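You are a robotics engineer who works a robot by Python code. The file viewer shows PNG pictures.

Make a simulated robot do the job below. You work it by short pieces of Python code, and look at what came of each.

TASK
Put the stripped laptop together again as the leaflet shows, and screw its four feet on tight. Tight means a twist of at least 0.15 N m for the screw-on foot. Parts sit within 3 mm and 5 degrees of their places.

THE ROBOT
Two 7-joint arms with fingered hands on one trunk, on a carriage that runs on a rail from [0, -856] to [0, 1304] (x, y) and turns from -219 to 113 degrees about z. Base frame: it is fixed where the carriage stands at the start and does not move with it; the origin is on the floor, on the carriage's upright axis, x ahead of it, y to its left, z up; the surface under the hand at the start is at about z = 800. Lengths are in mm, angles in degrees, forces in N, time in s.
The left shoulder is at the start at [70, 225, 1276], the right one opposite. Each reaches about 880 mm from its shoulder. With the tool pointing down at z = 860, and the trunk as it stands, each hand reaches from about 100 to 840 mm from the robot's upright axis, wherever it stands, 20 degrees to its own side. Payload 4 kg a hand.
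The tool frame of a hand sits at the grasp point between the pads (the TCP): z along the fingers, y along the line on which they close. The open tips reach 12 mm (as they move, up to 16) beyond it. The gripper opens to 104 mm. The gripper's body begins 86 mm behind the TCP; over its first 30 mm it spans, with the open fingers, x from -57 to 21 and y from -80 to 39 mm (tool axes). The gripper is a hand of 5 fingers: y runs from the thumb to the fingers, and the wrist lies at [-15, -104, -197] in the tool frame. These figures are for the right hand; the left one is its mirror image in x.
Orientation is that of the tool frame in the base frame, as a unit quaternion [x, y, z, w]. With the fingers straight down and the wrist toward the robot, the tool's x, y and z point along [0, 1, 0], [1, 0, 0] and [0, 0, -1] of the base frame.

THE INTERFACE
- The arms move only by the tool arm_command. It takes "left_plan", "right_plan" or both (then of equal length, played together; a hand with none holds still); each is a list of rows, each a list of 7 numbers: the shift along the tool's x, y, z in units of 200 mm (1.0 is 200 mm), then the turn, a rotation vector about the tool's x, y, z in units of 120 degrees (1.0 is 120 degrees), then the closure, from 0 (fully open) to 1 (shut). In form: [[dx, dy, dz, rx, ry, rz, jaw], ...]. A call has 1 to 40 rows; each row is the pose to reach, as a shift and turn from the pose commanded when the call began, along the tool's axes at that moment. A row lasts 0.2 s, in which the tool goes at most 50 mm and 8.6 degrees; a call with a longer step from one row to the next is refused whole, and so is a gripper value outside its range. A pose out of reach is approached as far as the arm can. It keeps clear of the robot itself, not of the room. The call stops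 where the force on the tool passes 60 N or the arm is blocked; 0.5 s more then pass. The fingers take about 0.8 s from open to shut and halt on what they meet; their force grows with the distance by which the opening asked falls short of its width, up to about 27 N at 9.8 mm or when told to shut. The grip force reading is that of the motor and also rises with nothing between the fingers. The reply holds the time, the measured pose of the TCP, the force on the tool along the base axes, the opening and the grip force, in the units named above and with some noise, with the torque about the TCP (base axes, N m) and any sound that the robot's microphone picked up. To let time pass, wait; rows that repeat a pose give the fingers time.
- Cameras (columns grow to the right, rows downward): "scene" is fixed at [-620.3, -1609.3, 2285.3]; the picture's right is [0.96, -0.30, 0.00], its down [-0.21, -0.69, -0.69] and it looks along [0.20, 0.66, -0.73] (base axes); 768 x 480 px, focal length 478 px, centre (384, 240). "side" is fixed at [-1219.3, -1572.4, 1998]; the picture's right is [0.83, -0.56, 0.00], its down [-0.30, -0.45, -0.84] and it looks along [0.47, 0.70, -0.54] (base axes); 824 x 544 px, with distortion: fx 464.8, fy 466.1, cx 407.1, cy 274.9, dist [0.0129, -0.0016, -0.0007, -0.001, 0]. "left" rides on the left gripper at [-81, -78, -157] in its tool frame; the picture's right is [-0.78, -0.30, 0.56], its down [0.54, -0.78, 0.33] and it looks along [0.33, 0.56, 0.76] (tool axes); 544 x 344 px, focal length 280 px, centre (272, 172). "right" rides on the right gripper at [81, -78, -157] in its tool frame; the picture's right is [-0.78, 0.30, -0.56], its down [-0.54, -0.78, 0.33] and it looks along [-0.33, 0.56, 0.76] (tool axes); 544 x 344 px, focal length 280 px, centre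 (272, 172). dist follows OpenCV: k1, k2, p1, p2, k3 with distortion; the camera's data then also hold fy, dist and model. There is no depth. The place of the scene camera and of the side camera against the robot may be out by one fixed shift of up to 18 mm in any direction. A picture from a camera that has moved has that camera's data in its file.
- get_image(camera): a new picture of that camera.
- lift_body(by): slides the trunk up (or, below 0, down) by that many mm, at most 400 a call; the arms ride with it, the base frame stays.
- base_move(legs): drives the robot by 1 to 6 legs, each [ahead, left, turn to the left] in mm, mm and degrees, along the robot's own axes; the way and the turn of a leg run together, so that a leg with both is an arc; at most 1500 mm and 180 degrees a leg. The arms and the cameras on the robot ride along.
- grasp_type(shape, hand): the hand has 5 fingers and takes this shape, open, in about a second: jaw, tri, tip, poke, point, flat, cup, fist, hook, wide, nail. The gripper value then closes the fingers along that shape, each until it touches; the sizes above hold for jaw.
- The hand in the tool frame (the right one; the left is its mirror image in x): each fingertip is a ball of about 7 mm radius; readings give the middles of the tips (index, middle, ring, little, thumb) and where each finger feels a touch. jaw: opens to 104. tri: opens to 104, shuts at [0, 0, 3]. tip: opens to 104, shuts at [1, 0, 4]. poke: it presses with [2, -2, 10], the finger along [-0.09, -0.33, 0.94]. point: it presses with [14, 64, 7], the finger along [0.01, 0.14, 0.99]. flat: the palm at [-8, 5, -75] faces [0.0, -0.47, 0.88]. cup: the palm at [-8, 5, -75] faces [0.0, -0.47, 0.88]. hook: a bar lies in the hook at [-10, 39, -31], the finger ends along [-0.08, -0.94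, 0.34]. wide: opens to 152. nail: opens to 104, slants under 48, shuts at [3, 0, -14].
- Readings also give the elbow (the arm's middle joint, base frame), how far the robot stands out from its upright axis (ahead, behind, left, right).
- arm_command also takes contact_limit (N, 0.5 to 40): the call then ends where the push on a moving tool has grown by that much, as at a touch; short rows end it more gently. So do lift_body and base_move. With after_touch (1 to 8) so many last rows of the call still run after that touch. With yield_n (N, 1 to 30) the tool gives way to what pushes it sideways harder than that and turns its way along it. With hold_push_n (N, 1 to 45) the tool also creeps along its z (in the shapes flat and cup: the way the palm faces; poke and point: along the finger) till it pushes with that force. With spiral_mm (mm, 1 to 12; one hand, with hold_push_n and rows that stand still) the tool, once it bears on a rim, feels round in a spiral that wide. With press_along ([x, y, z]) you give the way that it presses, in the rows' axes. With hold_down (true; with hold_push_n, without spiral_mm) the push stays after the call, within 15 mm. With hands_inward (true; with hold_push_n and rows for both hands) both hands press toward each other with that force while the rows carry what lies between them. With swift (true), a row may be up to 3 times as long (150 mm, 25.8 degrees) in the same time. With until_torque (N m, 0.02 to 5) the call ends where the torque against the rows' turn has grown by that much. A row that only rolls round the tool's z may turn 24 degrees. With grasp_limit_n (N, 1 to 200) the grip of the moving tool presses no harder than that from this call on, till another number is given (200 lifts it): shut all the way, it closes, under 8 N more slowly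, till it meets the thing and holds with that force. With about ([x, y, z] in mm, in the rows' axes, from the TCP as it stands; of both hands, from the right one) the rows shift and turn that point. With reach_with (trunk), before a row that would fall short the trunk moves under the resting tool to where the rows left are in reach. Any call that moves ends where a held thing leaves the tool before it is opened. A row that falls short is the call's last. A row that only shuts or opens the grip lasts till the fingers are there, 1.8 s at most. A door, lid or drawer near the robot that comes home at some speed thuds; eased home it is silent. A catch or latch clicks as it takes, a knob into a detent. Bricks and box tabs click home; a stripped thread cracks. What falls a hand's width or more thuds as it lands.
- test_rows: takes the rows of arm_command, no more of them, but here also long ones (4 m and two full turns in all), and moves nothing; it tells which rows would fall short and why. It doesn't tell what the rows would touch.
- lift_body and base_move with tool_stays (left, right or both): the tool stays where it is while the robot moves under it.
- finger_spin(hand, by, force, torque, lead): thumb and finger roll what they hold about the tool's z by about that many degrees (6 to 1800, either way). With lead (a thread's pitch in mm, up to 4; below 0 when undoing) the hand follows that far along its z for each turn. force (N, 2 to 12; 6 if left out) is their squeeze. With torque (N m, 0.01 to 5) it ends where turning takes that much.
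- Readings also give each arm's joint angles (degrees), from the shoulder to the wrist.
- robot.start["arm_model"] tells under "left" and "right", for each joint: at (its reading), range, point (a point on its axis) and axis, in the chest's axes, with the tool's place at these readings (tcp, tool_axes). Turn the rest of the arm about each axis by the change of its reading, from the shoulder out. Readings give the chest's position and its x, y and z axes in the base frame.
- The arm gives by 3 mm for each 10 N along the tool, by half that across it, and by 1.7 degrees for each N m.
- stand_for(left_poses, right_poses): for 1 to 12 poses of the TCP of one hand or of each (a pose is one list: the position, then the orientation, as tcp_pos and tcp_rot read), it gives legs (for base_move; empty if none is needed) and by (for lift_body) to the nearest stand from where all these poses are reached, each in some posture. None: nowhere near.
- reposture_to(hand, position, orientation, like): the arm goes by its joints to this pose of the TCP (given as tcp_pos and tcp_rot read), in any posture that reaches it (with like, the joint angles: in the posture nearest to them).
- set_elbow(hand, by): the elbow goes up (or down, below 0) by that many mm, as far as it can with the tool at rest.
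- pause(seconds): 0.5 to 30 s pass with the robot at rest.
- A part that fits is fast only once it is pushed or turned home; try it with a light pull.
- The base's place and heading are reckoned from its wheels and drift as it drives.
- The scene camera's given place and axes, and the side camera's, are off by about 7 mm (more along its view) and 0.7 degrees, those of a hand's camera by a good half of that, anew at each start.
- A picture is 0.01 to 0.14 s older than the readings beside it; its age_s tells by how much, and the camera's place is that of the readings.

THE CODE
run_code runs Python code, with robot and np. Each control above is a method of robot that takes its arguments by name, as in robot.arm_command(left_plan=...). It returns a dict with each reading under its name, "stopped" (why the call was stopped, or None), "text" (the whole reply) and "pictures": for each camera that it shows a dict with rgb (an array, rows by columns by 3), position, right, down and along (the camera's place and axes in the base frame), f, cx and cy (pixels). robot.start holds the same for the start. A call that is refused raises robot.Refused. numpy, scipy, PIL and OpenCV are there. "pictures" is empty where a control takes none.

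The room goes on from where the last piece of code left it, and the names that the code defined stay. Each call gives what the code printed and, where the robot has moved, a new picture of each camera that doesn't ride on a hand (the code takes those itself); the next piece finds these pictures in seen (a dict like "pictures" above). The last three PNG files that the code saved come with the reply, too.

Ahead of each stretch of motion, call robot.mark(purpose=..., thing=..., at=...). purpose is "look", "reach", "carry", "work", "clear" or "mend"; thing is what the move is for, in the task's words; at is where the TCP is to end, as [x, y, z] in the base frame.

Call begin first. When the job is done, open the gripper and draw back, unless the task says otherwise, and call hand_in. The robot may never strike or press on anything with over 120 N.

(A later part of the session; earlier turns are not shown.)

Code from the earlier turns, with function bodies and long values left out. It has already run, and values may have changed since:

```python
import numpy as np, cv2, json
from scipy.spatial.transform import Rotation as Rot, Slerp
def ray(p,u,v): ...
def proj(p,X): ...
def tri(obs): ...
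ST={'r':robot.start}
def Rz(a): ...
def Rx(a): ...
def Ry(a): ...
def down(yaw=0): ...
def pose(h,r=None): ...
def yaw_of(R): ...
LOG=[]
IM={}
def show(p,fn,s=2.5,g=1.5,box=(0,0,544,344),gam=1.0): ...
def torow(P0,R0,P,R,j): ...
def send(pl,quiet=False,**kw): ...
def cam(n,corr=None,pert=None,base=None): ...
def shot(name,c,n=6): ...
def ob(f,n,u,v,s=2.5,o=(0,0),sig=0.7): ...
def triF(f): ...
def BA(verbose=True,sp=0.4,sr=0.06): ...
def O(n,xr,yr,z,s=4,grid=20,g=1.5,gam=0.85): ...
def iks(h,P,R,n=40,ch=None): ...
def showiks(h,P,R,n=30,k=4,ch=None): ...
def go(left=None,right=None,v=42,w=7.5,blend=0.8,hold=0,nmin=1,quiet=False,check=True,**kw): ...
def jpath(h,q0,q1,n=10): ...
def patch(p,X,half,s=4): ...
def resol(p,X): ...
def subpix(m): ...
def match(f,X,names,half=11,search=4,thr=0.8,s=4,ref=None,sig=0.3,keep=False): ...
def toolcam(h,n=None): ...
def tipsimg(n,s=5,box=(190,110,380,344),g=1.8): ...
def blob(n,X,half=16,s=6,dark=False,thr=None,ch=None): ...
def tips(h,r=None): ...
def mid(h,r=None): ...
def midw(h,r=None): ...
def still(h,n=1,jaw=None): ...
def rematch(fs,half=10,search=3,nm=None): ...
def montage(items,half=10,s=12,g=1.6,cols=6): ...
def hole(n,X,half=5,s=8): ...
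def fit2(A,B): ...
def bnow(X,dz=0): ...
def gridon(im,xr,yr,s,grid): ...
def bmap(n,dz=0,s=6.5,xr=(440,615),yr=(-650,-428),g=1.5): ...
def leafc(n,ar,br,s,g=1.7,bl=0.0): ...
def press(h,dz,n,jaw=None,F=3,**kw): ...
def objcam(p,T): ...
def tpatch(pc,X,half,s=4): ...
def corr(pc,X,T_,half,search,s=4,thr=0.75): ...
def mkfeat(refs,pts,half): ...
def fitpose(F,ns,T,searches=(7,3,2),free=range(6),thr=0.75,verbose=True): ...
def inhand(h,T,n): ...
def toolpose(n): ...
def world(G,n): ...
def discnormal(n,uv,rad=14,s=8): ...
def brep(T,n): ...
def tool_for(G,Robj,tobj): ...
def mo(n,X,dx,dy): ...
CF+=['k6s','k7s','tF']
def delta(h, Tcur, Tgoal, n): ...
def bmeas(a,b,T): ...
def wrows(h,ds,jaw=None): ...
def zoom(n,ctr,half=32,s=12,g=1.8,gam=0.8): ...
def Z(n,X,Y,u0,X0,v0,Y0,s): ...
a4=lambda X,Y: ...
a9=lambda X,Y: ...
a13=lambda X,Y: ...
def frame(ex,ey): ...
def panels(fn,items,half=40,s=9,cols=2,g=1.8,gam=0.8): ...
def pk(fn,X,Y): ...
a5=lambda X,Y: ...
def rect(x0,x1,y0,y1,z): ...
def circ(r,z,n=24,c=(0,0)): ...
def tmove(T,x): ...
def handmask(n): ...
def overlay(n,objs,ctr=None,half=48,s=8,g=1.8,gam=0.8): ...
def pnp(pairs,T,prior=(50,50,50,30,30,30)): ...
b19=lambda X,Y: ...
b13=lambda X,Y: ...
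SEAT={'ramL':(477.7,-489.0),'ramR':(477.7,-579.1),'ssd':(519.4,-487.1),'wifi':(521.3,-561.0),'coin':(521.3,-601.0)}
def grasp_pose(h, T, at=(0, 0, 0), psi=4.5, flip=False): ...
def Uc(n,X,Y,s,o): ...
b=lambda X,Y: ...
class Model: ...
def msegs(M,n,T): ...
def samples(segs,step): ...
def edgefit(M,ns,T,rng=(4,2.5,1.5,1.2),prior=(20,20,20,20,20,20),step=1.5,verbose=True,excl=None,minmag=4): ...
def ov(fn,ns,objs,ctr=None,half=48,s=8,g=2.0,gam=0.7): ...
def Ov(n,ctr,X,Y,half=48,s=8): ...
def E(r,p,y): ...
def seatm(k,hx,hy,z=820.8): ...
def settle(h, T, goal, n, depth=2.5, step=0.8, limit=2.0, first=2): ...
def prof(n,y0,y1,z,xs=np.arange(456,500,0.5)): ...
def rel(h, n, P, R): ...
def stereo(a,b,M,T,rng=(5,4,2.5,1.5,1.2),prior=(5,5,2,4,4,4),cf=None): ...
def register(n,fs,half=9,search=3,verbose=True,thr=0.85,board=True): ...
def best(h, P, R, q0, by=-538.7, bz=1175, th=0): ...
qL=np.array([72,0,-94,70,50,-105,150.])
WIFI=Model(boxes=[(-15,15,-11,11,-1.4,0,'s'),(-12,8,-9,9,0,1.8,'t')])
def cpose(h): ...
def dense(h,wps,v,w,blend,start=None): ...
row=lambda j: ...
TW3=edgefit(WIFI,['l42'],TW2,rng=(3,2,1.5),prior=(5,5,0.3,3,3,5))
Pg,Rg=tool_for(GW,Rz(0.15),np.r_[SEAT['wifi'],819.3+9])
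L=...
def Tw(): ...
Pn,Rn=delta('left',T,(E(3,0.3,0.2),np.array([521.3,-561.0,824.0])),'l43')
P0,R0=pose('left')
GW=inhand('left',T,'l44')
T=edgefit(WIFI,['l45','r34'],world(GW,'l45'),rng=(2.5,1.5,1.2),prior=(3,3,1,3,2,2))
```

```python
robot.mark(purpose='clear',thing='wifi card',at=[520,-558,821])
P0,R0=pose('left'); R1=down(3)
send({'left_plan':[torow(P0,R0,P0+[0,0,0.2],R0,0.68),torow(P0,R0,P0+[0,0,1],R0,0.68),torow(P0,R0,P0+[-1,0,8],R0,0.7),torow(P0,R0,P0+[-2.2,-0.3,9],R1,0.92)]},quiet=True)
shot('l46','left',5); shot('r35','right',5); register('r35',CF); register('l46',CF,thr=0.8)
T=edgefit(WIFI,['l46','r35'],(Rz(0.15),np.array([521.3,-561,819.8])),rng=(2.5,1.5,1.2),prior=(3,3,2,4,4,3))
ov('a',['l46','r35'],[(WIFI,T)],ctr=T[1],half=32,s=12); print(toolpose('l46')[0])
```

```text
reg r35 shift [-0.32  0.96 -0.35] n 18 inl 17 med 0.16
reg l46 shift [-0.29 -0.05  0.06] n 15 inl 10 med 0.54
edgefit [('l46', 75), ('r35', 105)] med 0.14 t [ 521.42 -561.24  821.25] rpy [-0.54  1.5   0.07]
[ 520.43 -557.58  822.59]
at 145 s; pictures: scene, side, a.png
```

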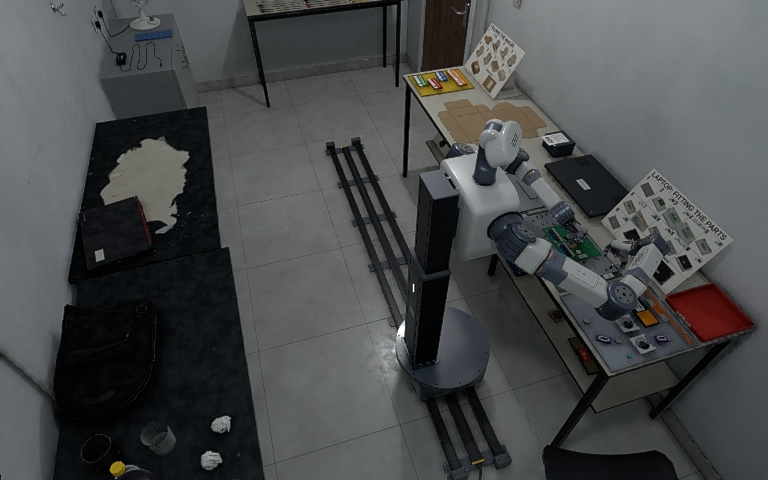

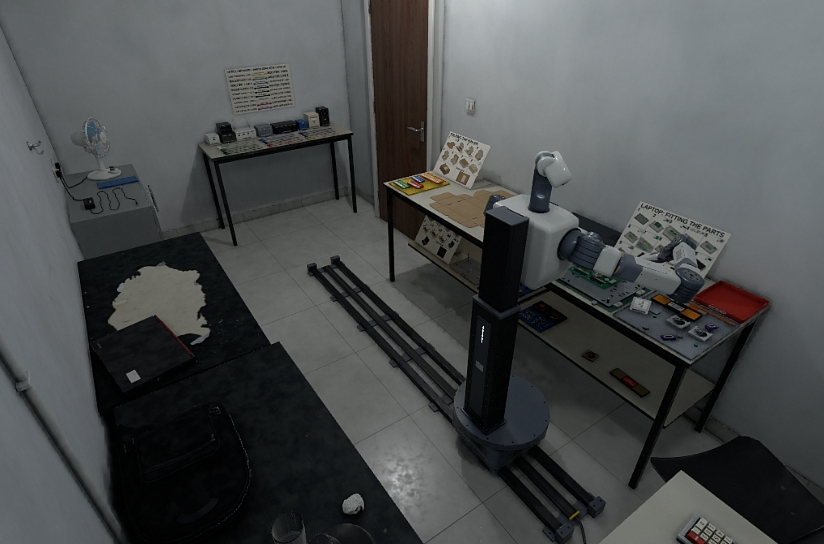

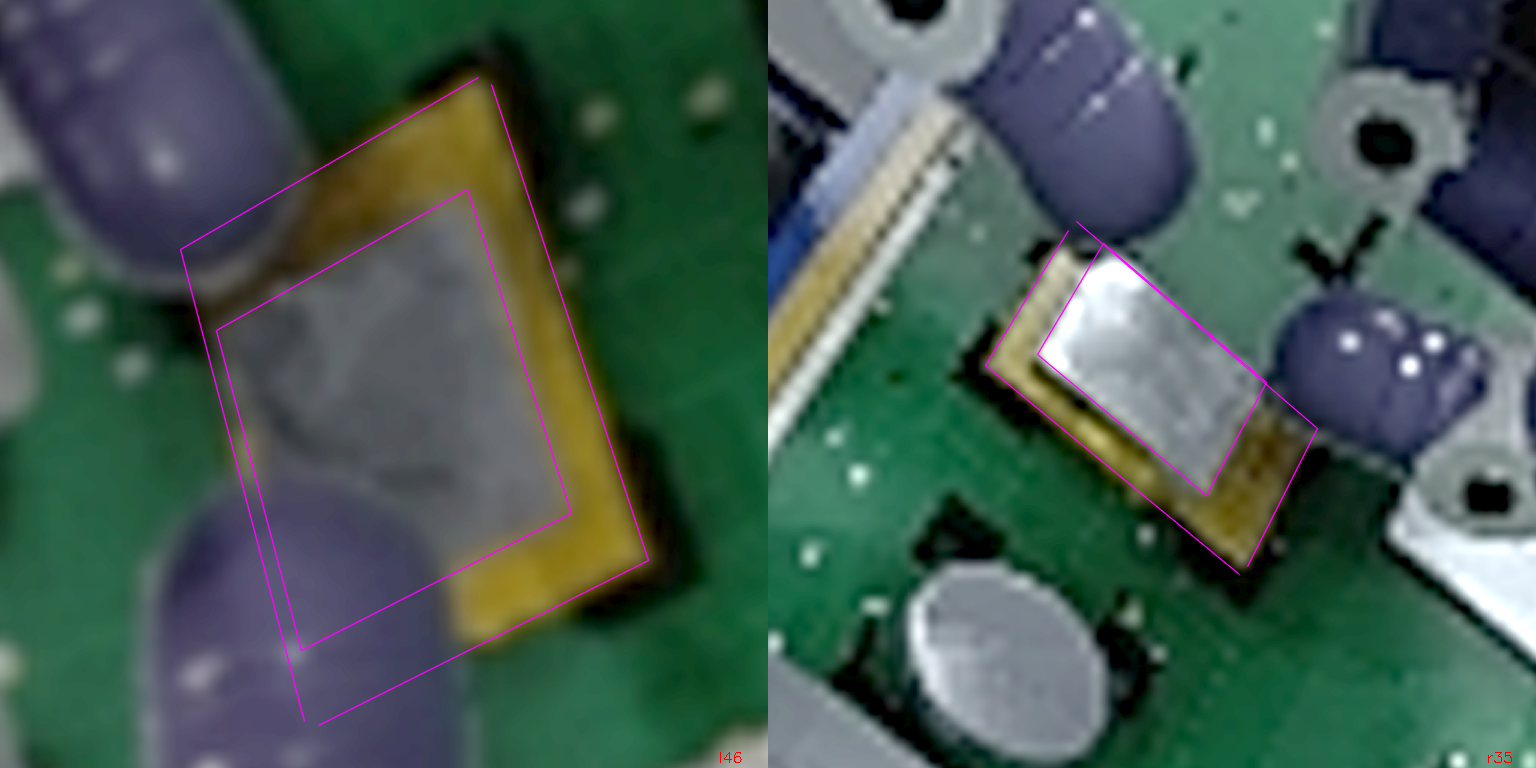

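```python
robot.mark(purpose='work',thing='wifi card',at=[520,-557,812])
send(wrows('left',[(-0.5,0.3,-z) for z in (2.5,5,6.5,7.7,8.9,10,11,12,13,14)],jaw=0.97),contact_limit=7)
shot('l47','left',5); shot('r36','right',5); register('r36',CF); register('l47',CF,thr=0.8)
ov('a',['l47','r36'],[(WIFI,(Rz(0.15),np.array([521.3,-561,819.8])))],ctr=T[1],half=32,s=12); print(toolpose('l47')[0])
```

```text
t=147.8 stopped=stopped in row 10 (left hand): the force on the tool changed by as much as was asked; the commanded pose now lies on the row's line, as far along as the tool got
 left [ 520.6 -559.2  814.8] yaw 3.1 tilt 0.5 F [-0.6, -1.0, 2.3] T [-0.05, -0.04, -0.03] gap 3.7 grip 0.0 q [66, 17, -92, 101, 28, -85, 92]
  | left_touch: [[-6.3, 8.8, -5.3], -, -, -, -]
  | left joints allow a turn about the tool's z of: [70.0, -100.0]
  | heard: snap
  | stopped in row 10 (left hand): the force on the tool changed by as much as was asked; the commanded pose now lies on the row's line, as far along as the tool got
reg r36 shift [-0.27  0.95 -0.59] n 18 inl 18 med 0.15
reg l47 shift [-0.47 -2.03 -2.25] n 15 inl 12 med 0.44
[ 520.37 -559.08  814.75]
at 148 s; pictures: scene, side, a.png
```

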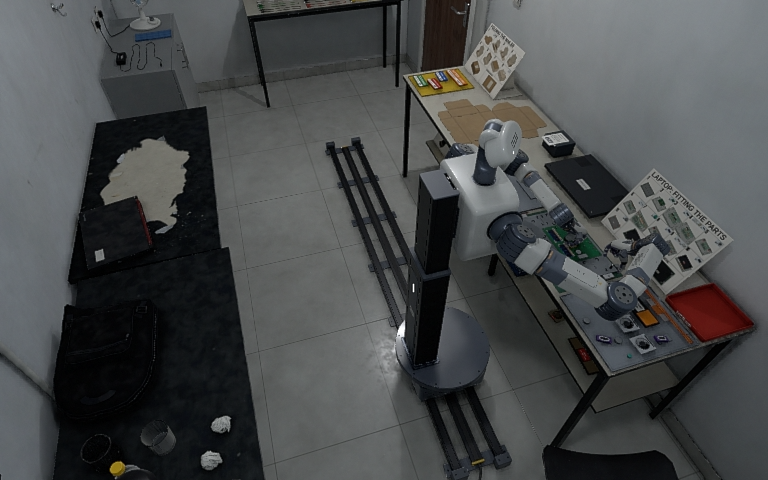

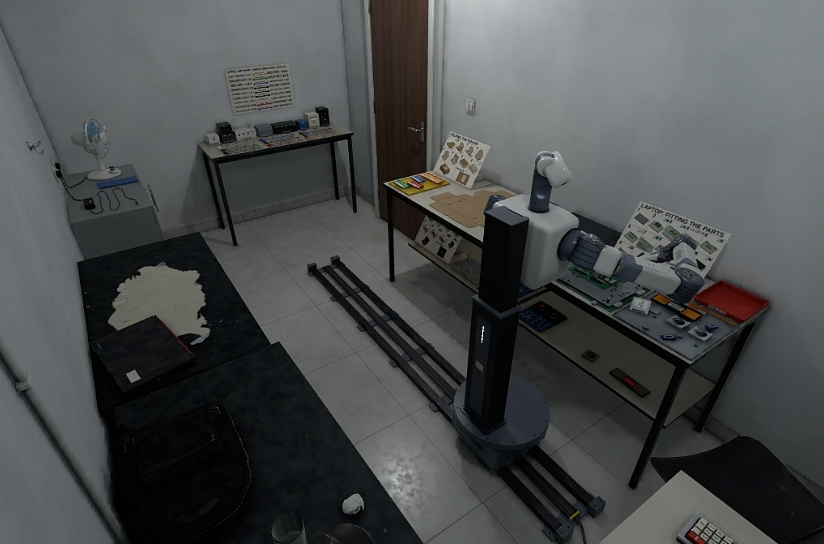

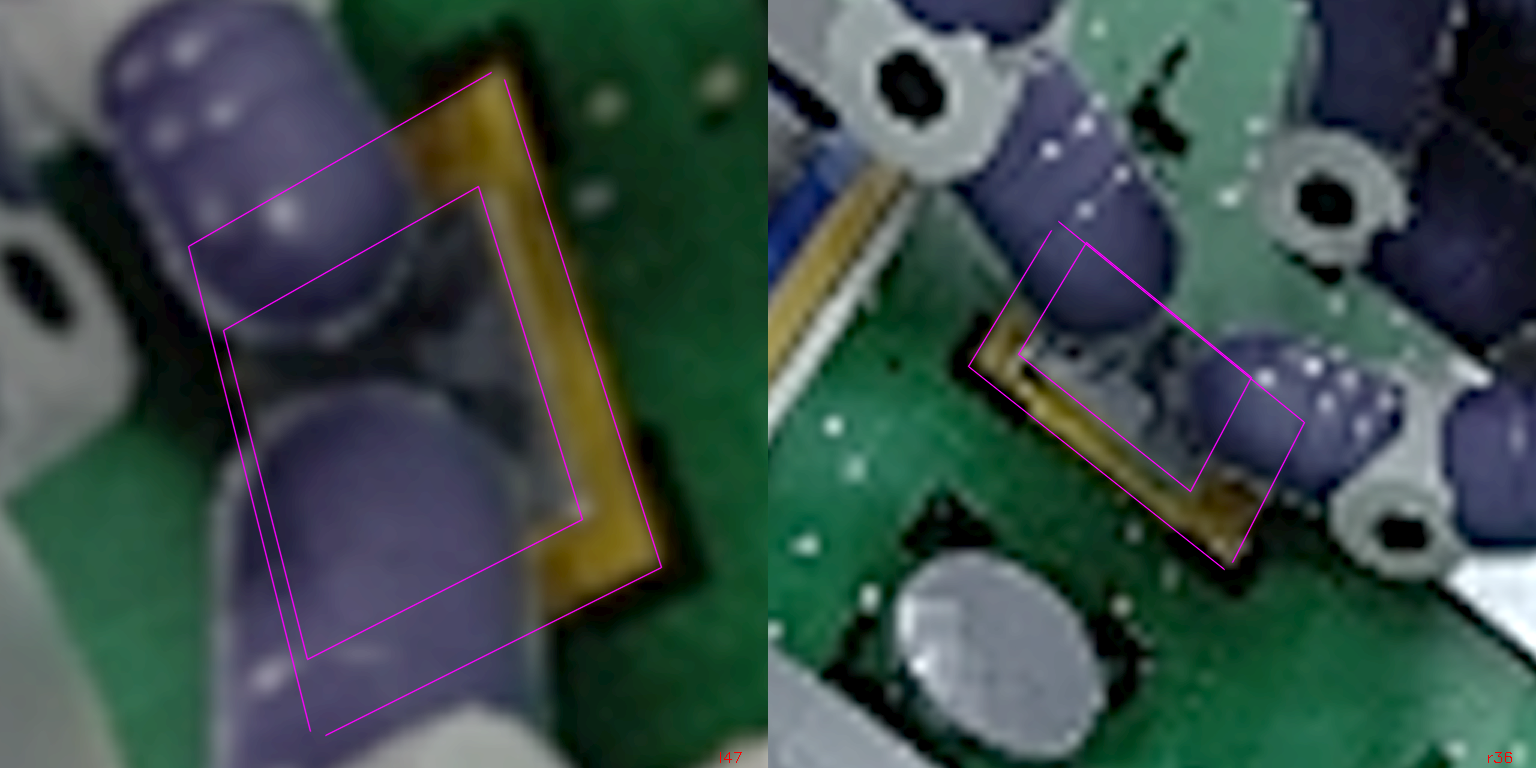

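```python
X=np.array([425,-320,810.])
L=[]
for n in IM:
    if IM[n].get('cam') in ('left','right'):
        c=cam(n); uv=proj(c,X)
        if 0<uv[0]<544 and 0<uv[1]<344 and (X-c['position'])@c['along']>0: L.append(n); print(n,uv.round(),round(np.linalg.norm(X-c['position'])))
panels('a',[('l18',[408,-320,810]),('l36',[430,-320,810]),('l26a',[408,-320,810]),('l19',[408,-320,810])],half=70,s=5)
```

```text
s0right [131. 156.] 470
l3 [324. 335.] 368
l5 [267. 329.] 333
l6 [182. 342.] 246
l7 [179. 342.] 243
l8 [179. 342.] 242
l9 [193. 342.] 266
l10 [193. 342.] 265
l12 [165. 321.] 254
l13 [178. 320.] 263
l18 [444. 252.] 233
l26a [238. 136.] 488
l26 [187. 147.] 451
l27 [182. 140.] 441
at 148 s; pictures: a.png
```

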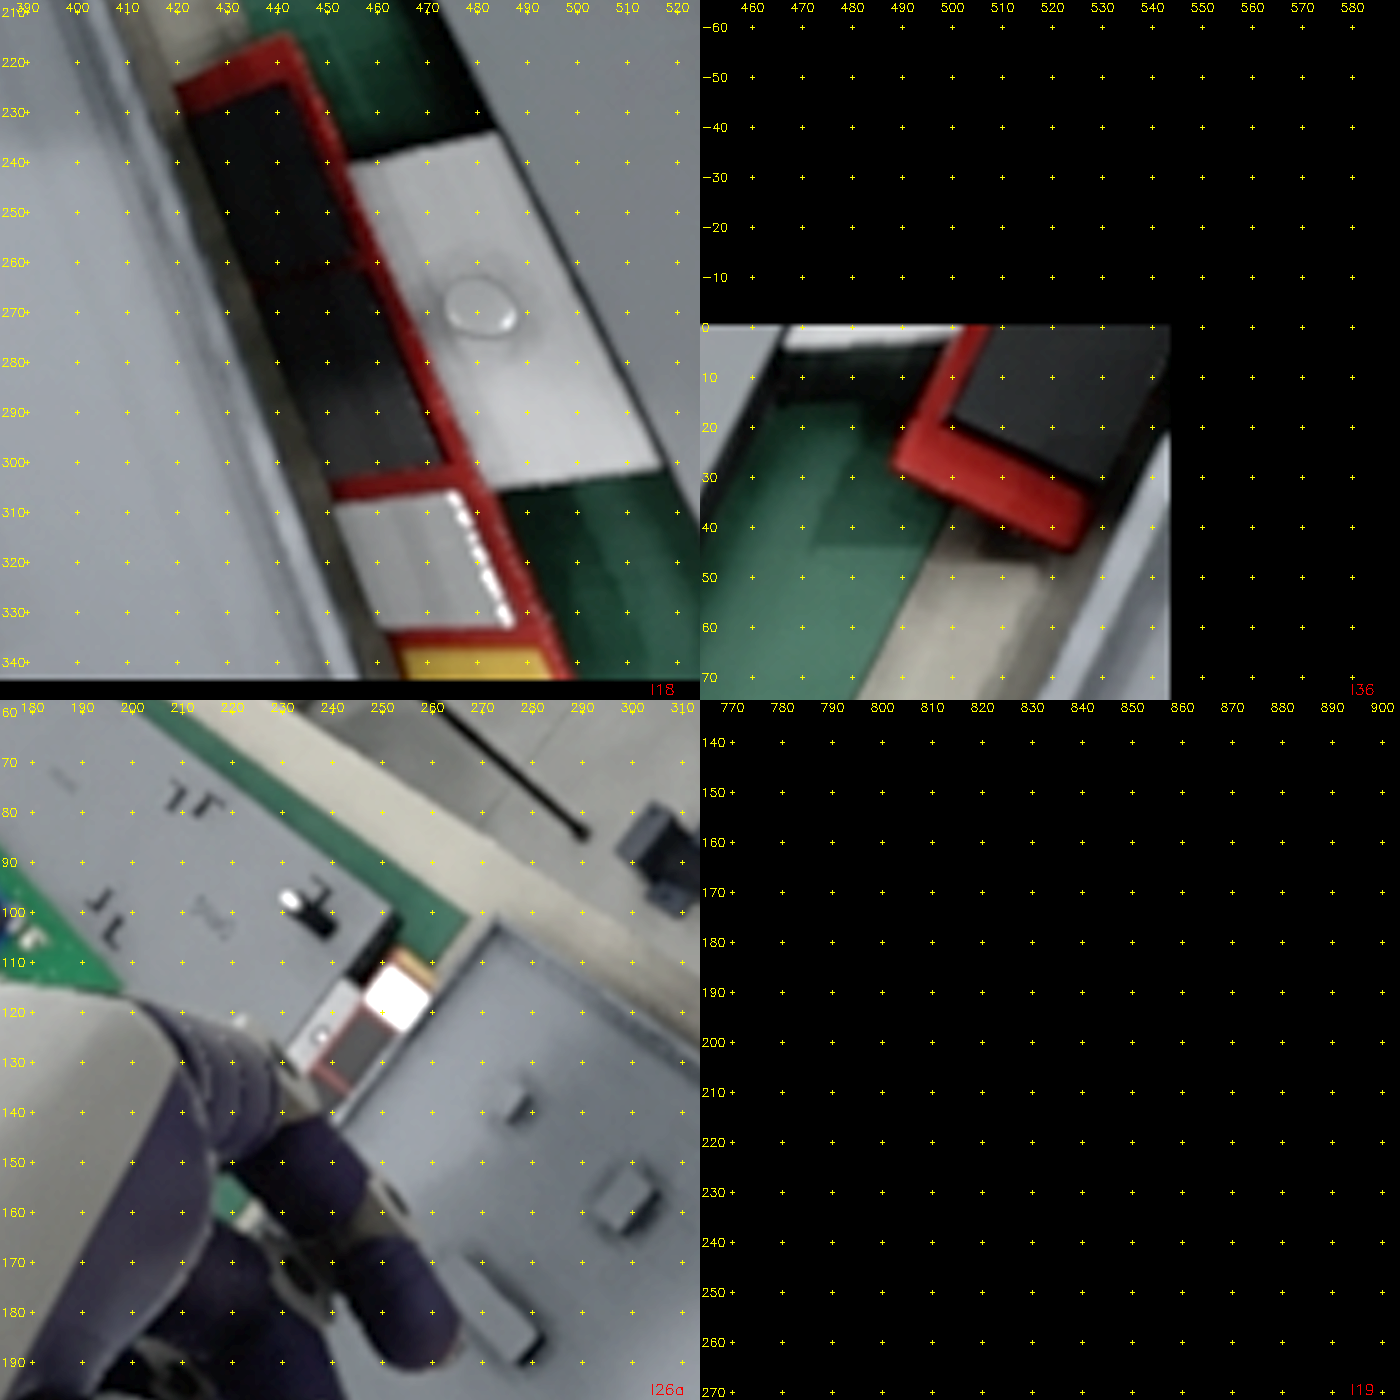

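```python
for k,v in {'far-high':[(290,32),(893,462)],'far-low':[(174,88),(1075,550)],'chip high':[(287,82),(945,425)],'chip low':[(185,115),(1095,495)],'clamp corner':[(498,132),(783,348)]}.items():
    print(k,tri([pk('a',*p) for p in v]))
# rim lines
def plane_of(n,a,b):
    c=cam(n); nn=np.cross(ray(c,*a),ray(c,*b)); nn/=np.linalg.norm(nn); return nn,nn@c['position']
def line_at_x(pls,x):
    A=np.array([p[0][1:] for p in pls]); b=np.array([p[1]-p[0][0]*x for p in pls]); return np.linalg.lstsq(A,b,rcond=None)[0]
panels('b',[('l18',[420,-295,808]),('l36',[470,-295,808]),('l26a',[420,-295,808]),('l26',[420,-295,808])],half=40,s=9)
```

```text
far-high (array([ 448.73, -328.2 ,  815.3 ]), [[-0.2, 0.1], [-0.4, 0.0]])
far-low (array([ 448.33, -310.78,  801.64]), [[0.1, -0.1], [0.2, -0.0]])
chip high (array([ 442.57, -325.43,  813.72]), [[-0.1, 0.0], [-0.1, 0.0]])
chip low (array([ 443.51, -311.  ,  804.31]), [[0.1, -0.0], [0.1, -0.0]])
clamp corner (array([ 430.15, -345.84,  812.65]), [[-0.0, 0.0], [-0.0, 0.0]])
at 148 s; pictures: b.png
```

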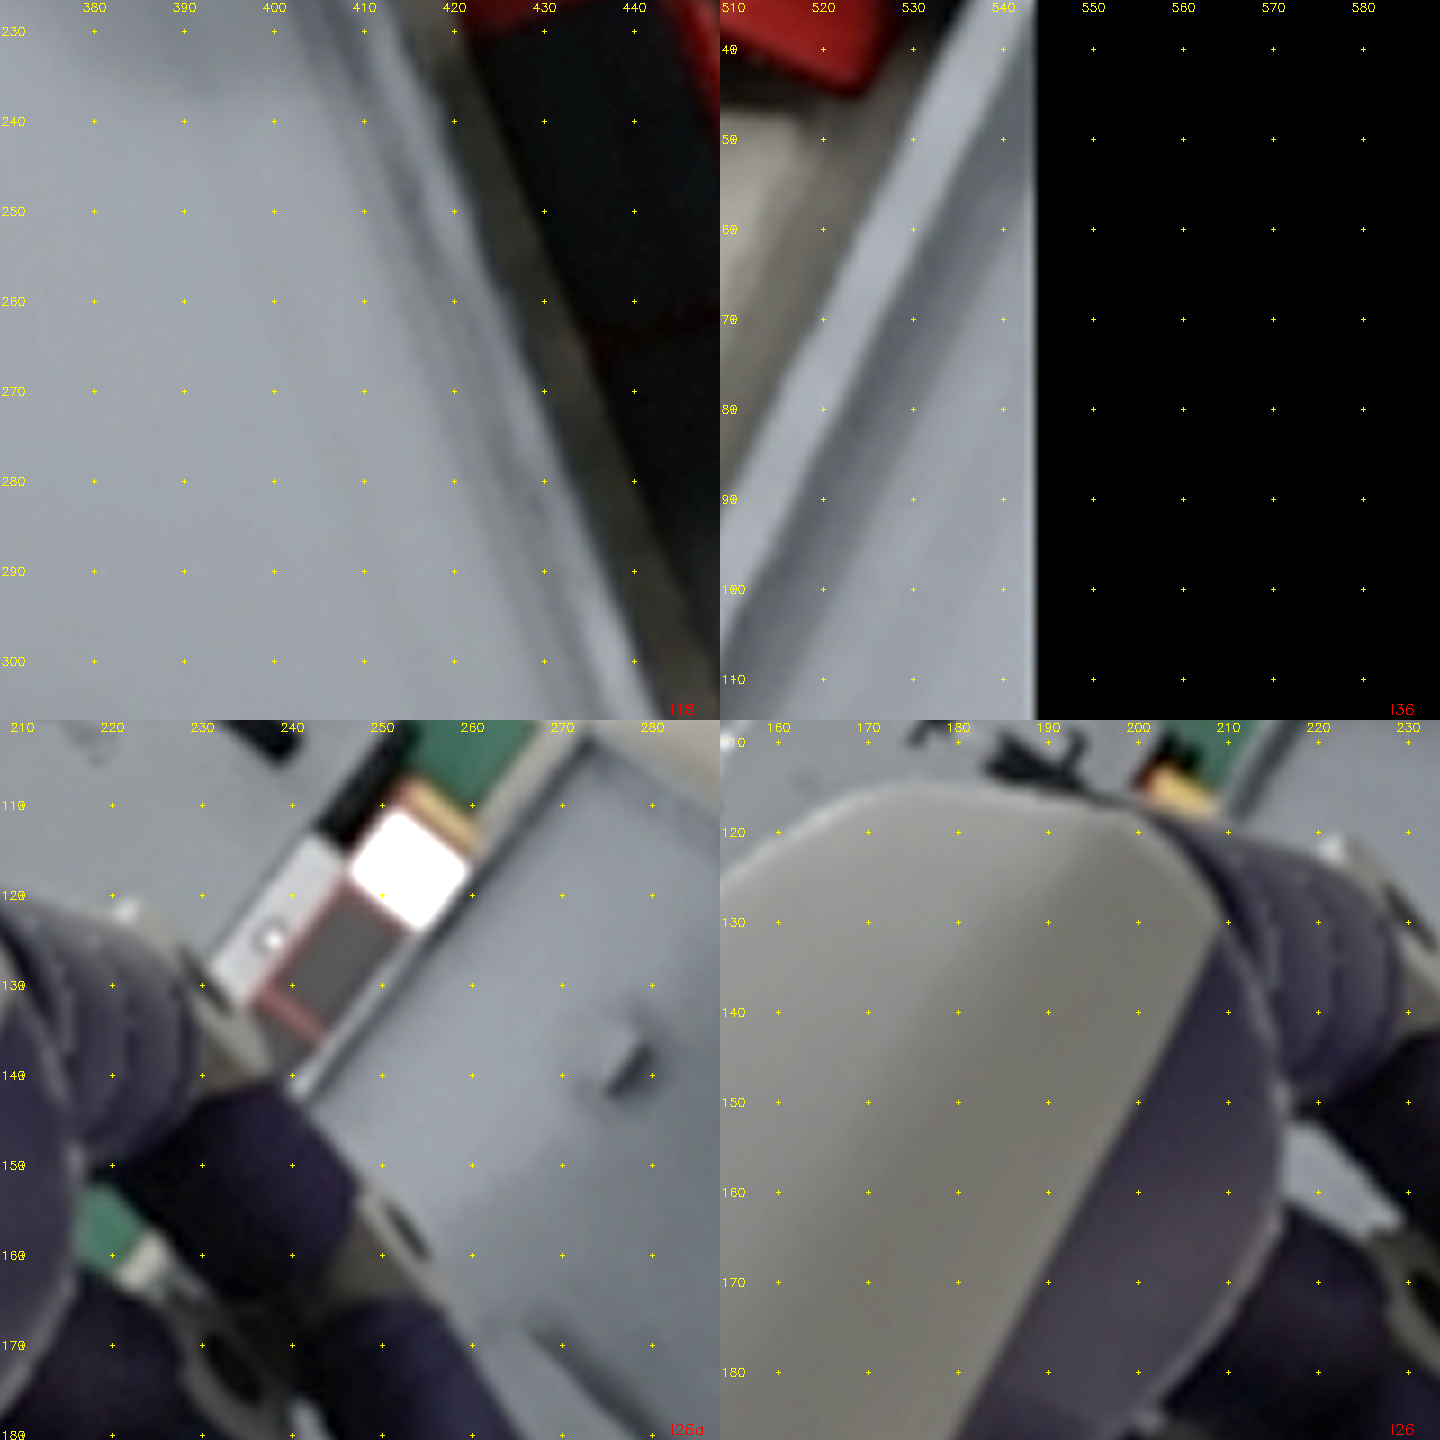

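```python
def pl_(fn,a,b):
    c,u,v=pk(fn,*a); _,u2,v2=pk(fn,*b); return plane_of(c['name'],(u,v),(u2,v2))
outer=[pl_('b',(385,0),(660,715)),pl_('b',(972,0),(722,510)),pl_('b',(575,735),(290,1075))]
inner=[pl_('b',(355,20),(625,715)),pl_('b',(1025,20),(722,640)),pl_('b',(590,738),(300,1090))]
for x in (400,440): print(x,line_at_x(outer,x),line_at_x(inner,x))
# SSD frame: x across (like the RAM), y along; gold end at -y
SSD=Model(boxes=[(-11,11,-40,40,-1.4,0,'s'),(-8.5,8.5,12.5,34.5,0,1.5,'t'),(-8.5,8.5,-11,11,0,1.5,'t'),(-8.5,8.5,-32,-16,0,1.5,'t')],lines=[((-9.5,-35.5,0),(9.5,-35.5,0))])
ex=np.array([0,-17.4,13.6]); ex/=np.linalg.norm(ex); ey=np.array([1.,0,0]); ez=np.cross(ex,ey); print(ez)
TS=(np.stack([ex,ey,ez],1),np.array([408.5,-319.5,808.7]))
TS=edgefit(SSD,['l18','l36','l26a'],TS,rng=(4,2.5,1.5,1.2),prior=(3,3,3,5,5,5)); print(TS[0])
ov('a',['l18','l36'],[(SSD,TS)],ctr=np.array([420,-320,810.]),half=72,s=5)
ov('b',['l26a'],[(SSD,TS)],ctr=TS[1],half=30,s=12)
```

```text
400 [-306.74  811.02] [-304.25  809.29]
440 [-306.56  813.02] [-303.89  811.07]
[-0.    0.62  0.79]
edgefit [('l18', 213), ('l36', 52), ('l26a', 135)] med 0.37 t [ 408.64 -318.82  810.2 ] rpy [ -1.32 -38.32 -89.24]
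[[ 0.01  1.    0.01]
 [-0.78 -0.    0.62]
 [ 0.62 -0.02  0.78]]
at 148 s; pictures: a.png, b.png
```

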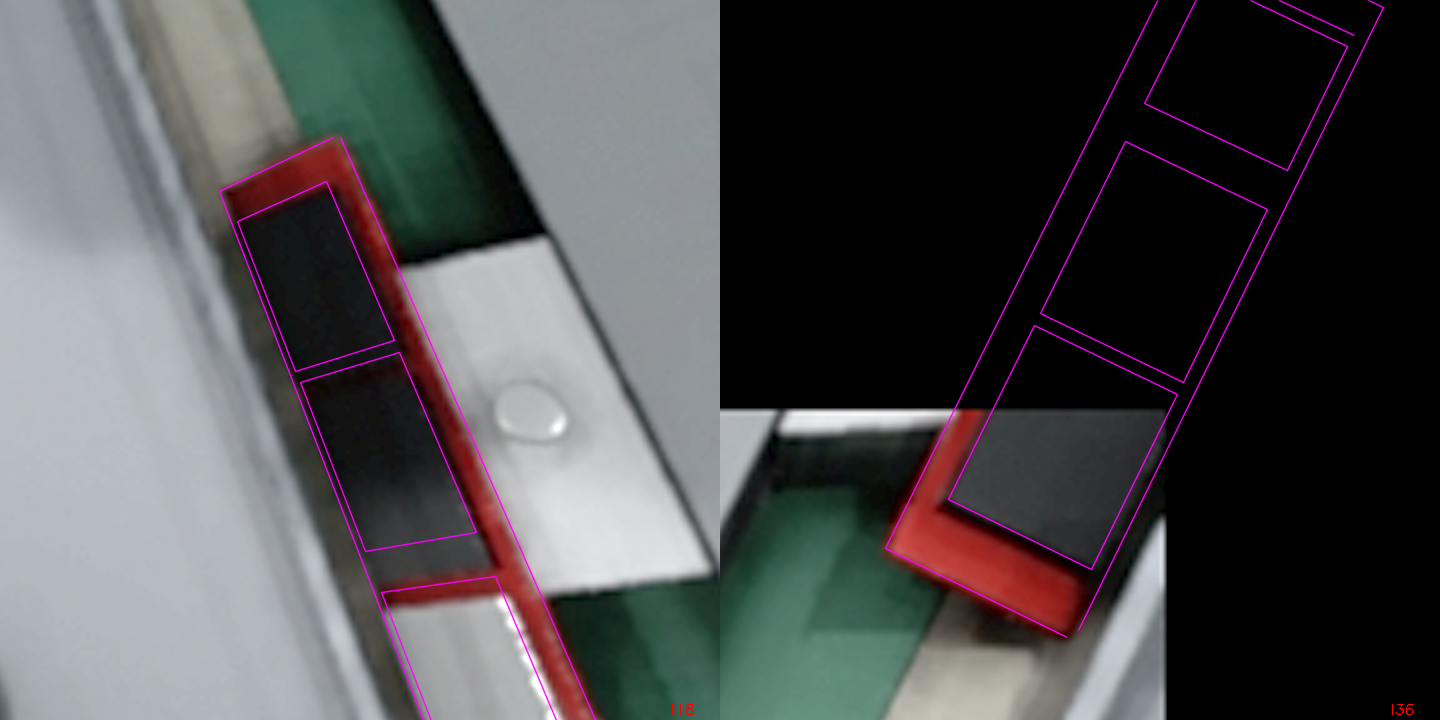

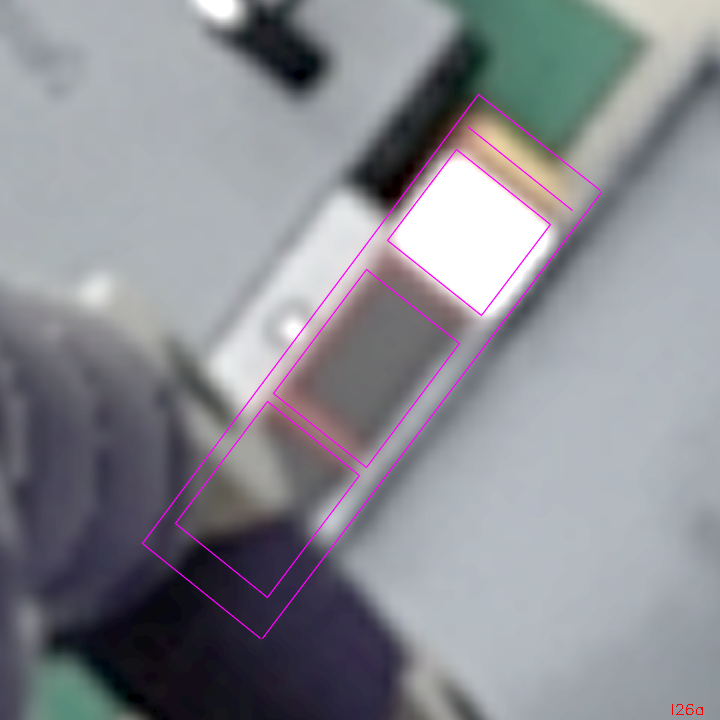

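```python
q0=np.array(ST['r']['left_joint angles'])
for lam in (25,38):
    Rp=Rx(-lam)@down(0); print(lam,Rp[:,2],best('left',[408,-317,812],Rp,q0))
for yaw in (80,90,95):
  for lean in (-12,0,12):
    print(yaw,lean,best('left',[519,-487,825],Ry(-lean)@down(yaw),qL))
for r in LOG[8:10]: print(r['left_finger_gap'],r['left_fingertips'])
print(ST['r']['right_finger_gap'],ST['r']['right_fingertips'])
print([ (r['right_finger_gap'],r['right_fingertips'][0],r['right_fingertips'][4]) for r in LOG[7:11]])
```

```text
25 [ 0.   -0.42 -0.91] (14, 0.0, [54, 79, -93, 130, 19, -32, 94])
38 [ 0.   -0.62 -0.79] (20, 0.0, [47, 81, -90, 124, 13, -14, 104])
80 -12 (20, 0.0, [93, -1, -123, 73, 95, -95, 147])
80 0 (11, 0.0, [92, 3, -119, 83, 83, -96, 161])
80 12 (3, 0.0, [79, 8, -105, 91, 59, -109, 169])
90 -12 (18, 0.0, [93, -3, -125, 67, 102, -97, 152])
90 0 (6, 0.0, [95, -2, -126, 78, 95, -92, 166])
90 12 (0, 1.4, [73, 8, -97, 87, 57, -115, 172])
95 -12 (17, 0.0, [92, -4, -126, 64, 105, -98, 154])
95 0 (4, 0.0, [98, -5, -132, 76, 103, -88, 168])
95 12 (0, 10.3, [72, 8, -94, 84, 58, -115, 172])
103.3 [[-0.6, 58.3, 3.1], [8.7, -3.0, -42.7], [25.8, -6.6, -50.7], [37.2, -9.0, -54.9], [-0.4, -58.6, 2.4]]
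104.0 [[-0.5, 57.6, 2.1], [8.9, -3.9, -47.0], [25.1, -6.6, -54.7], [35.8, -7.9, -62.1], [-0.2, -59.5, 2.3]]
71.7 [[-0.4, 43.0, 3.7], [-8.6, -3.4, -47.6], [-24.9, -6.4, -55.0], [-35.9, -7.8, -62.0], [-0.2, -43.6, 3.4]]
[(103.6, [0.2, 57.7, 2.9], [-0.3, -58.6, 2.7]), (103.9, [-0.6, 57.7, 1.7], [-0.5, -59.9, 2.5]), (103.9, [-0.6, 57.7, 1.7], [-0.5, -59.9, 2.5]), (31.8, [1.8, 21.0, -13.4], [1.2, -24.2, -15.2])]
at 148 s; pictures: none, as the robot has not moved
```

```python
Rs=Rz(0.7)@Rx(-26)@down(0)
def ssd_tcp(TS):
    c=TS[1]+TS[0]@np.array([0.5,0,-0.7]); return c-Rs@np.array([-0.4,-0.3,3.3+2.3])
Ps=ssd_tcp(TS); print(Ps)
robot.mark(purpose='reach',thing='SSD',at=Ps.tolist())
L=[([519,-556,838],down(3),0.9),([470,-450,880],Rx(-12)@down(1),0.4),(Ps+[0,0,48],Rs,0.1),(Ps+[0,0,16],Rs,0.1,16)]
go(left=L,hold=1)
shot('l48','left',5); register('l48',CF,thr=0.8); print(toolpose('l48')[0],ST['r']['left_fingertips'])
show(IM['l48'],'a.png',s=2.5,g=1.7,gam=0.8)
TS2=edgefit(SSD,['l18','l36','l26a','l48'],TS,rng=(3,2,1.5,1.2),prior=(3,3,3,5,5,5))
ov('b',['l48'],[(SSD,TS2)],ctr=TS2[1],half=80,s=6)
```

```text
[ 408.9  -316.83  814.82]
t=150.5 stopped=None
 left [ 409.  -316.6  831.2] yaw 0.8 tilt 25.8 F [0.2, -0.1, 0.9] T [-0.03, 0.02, 0.0] gap 93.7 grip 0.1 q [50, 80, -87, 131, 24, -33, 90]
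  | left joints allow a turn about the tool's z of: [20.0, -120.0]
reg l48 shift [-1.76 -0.04  2.37] n 32 inl 27 med 0.33
[ 407.42 -315.42  833.91] [[0.4, 54.1, 4.3], [9.3, -4.1, -47.0], [25.2, -7.5, -55.6], [35.6, -8.1, -61.7], [0.6, -55.3, 3.1]]
edgefit [('l18', 213), ('l36', 50), ('l26a', 135), ('l48', 192)] med 0.42 t [ 408.23 -318.72  808.95] rpy [  0.07 -36.51 -90.33]
at 150 s; pictures: scene, side, a.png, b.png
```

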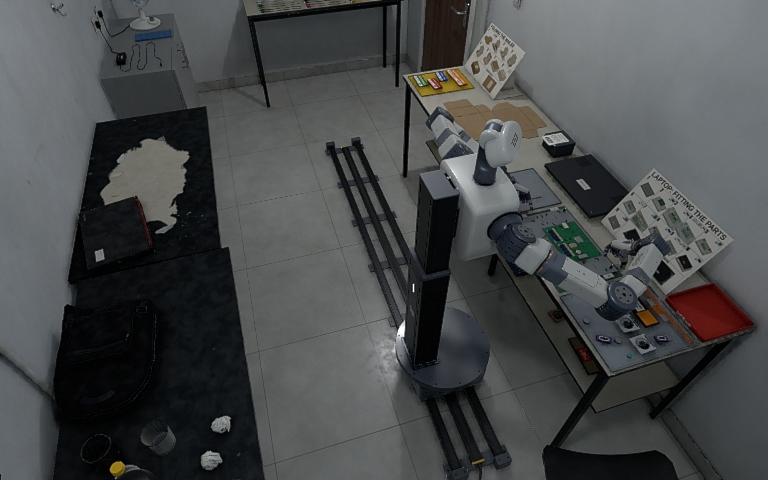

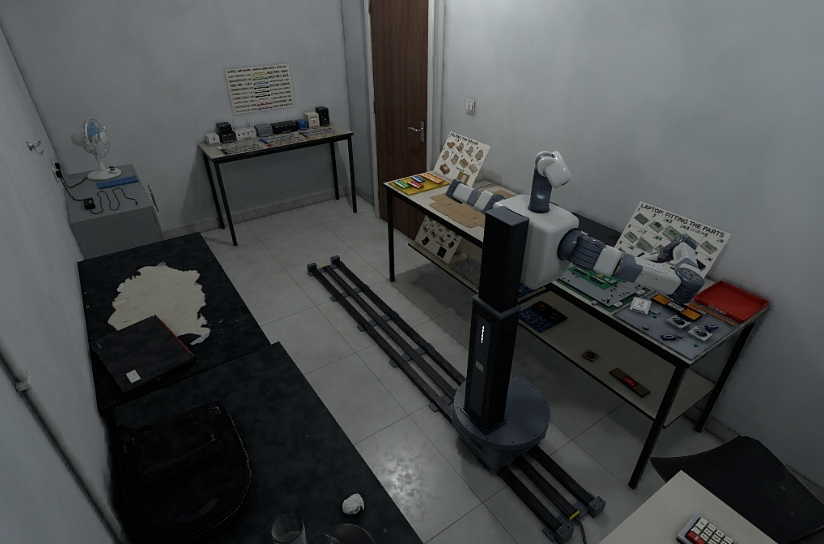

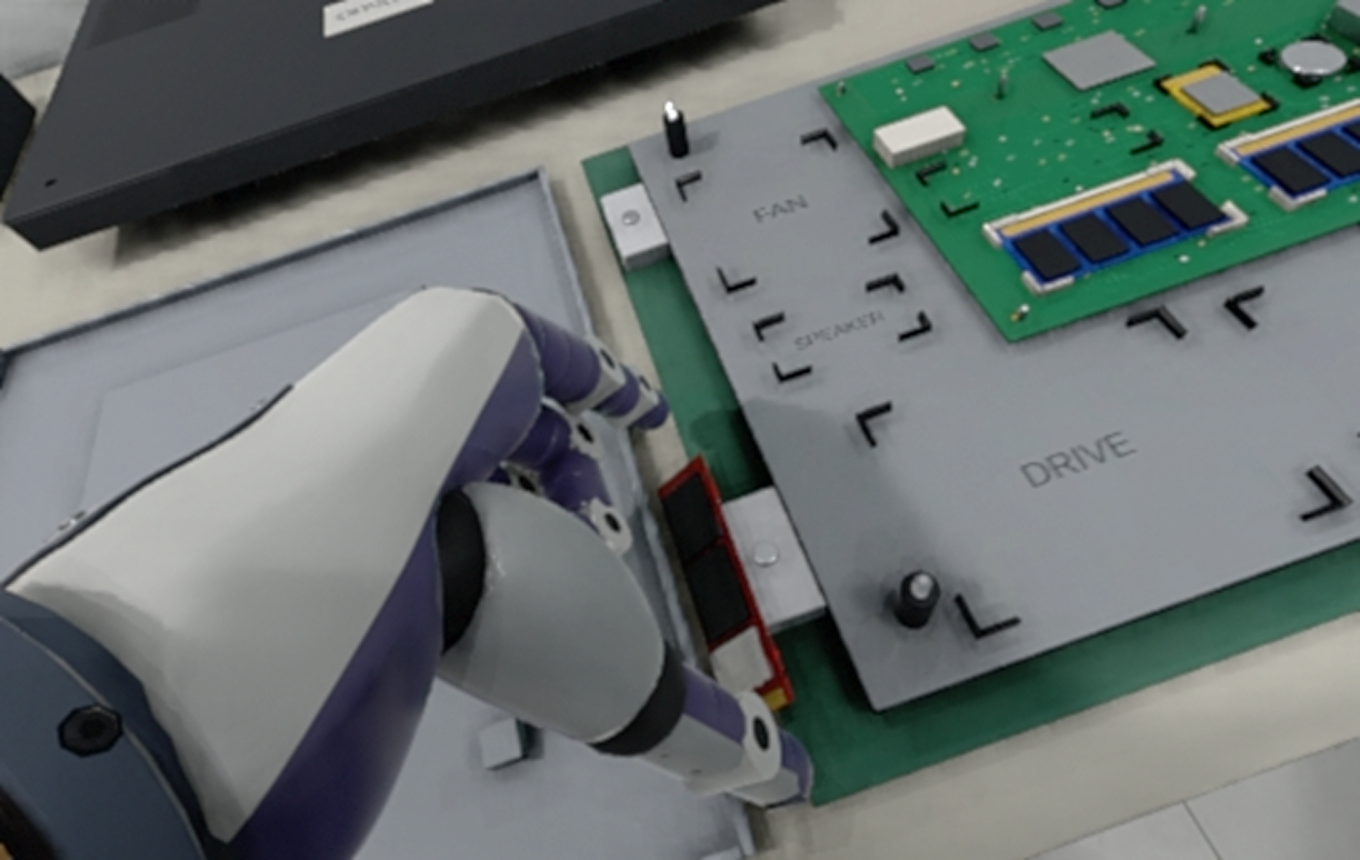

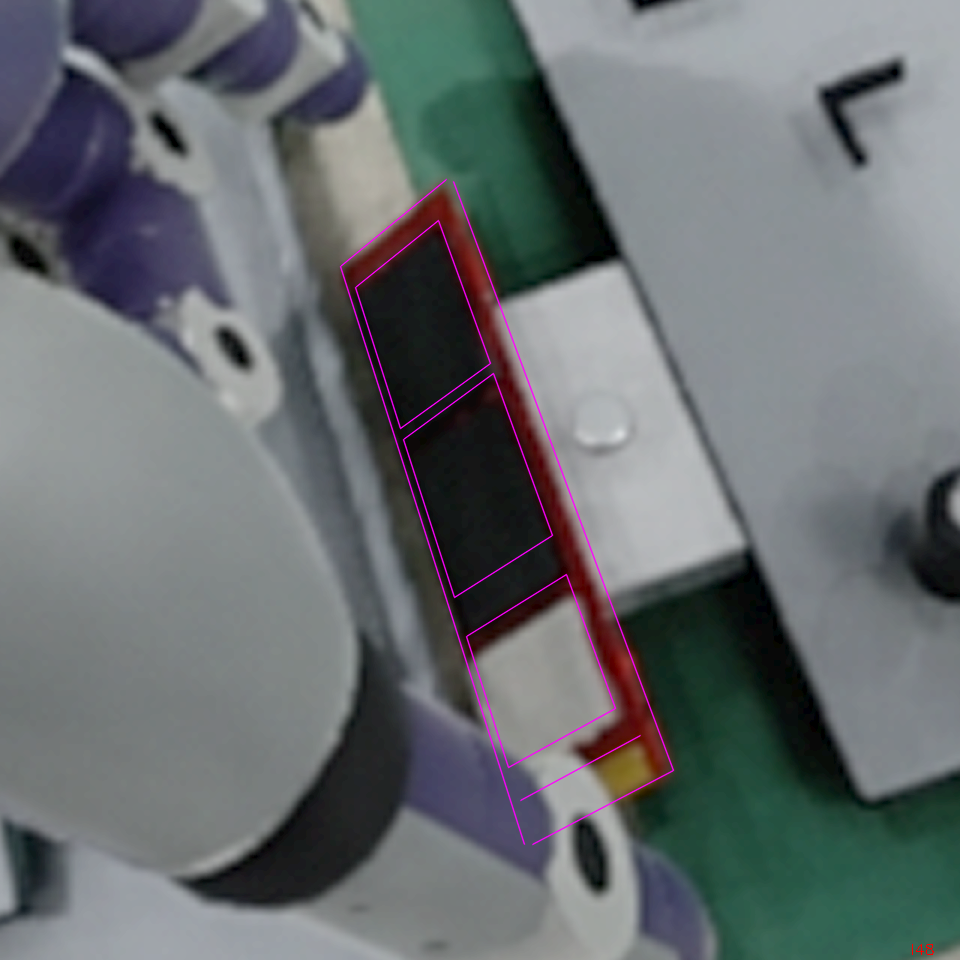

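```python
SSD=Model(boxes=[(-11,11,-40,40,-1.6,0,'s'),(-8.7,8.7,11.3,34.7,0,1.5,'t'),(-8.7,8.7,-14.5,9.3,0,1.5,'t'),(-8.7,8.7,-33.3,-17.8,0,1.5,'t')],lines=[((-9,-36,0),(9,-36,0))])
TS2=edgefit(SSD,['l18','l36','l26a','l48'],TS2,rng=(2,1.5,1.2),prior=(3,3,3,5,5,5))
c=TS2[1]+TS2[0]@np.array([0.5,0,-0.8]); Pc,Rc=toolpose('l48'); Pt=c-Rc@np.array([0.3,-0.6,3.7+2.3]); d=Pt-Pc; print(c,Pt,d)
send(wrows('left',[(d[0],d[1],d[2]+z) for z in (13,8,4,2,0.8,0)],jaw=[0.11,0.12,0.13,0.14,0.14,0.14]),contact_limit=2)
shot('l49','left',5); register('l49',CF,thr=0.8); P,R=toolpose('l49'); print(P,[P+R@np.array(ST['r']['left_fingertips'][k]) for k in (0,4)])
ov('b',['l49'],[(SSD,TS2)],ctr=TS2[1],half=80,s=6)
```

```text
edgefit [('l18', 219), ('l36', 51), ('l26a', 149), ('l48', 206)] med 0.42 t [ 407.95 -318.59  809.37] rpy [ -0.93 -36.47 -89.79]
[ 407.94 -319.47  809.02] [ 408.57 -317.12  814.55] [  1.14  -1.71 -19.36]
t=152.0 stopped=None
 left [ 410.  -317.4  813.3] yaw 0.7 tilt 25.8 F [0.4, -0.2, -0.2] T [0.04, 0.0, -0.03] gap 89.5 grip 0.1 q [47, 78, -87, 129, 20, -32, 93]
  | left joints allow a turn about the tool's z of: [30.0, -120.0]
reg l49 shift [-2.1  -0.78  2.34] n 27 inl 23 med 0.41
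[ 408.27 -316.52  815.5 ] [array([ 459.44, -316.94,  811.44]), array([ 355.18, -318.89,  814.03])]
at 152 s; pictures: scene, side, b.png
```

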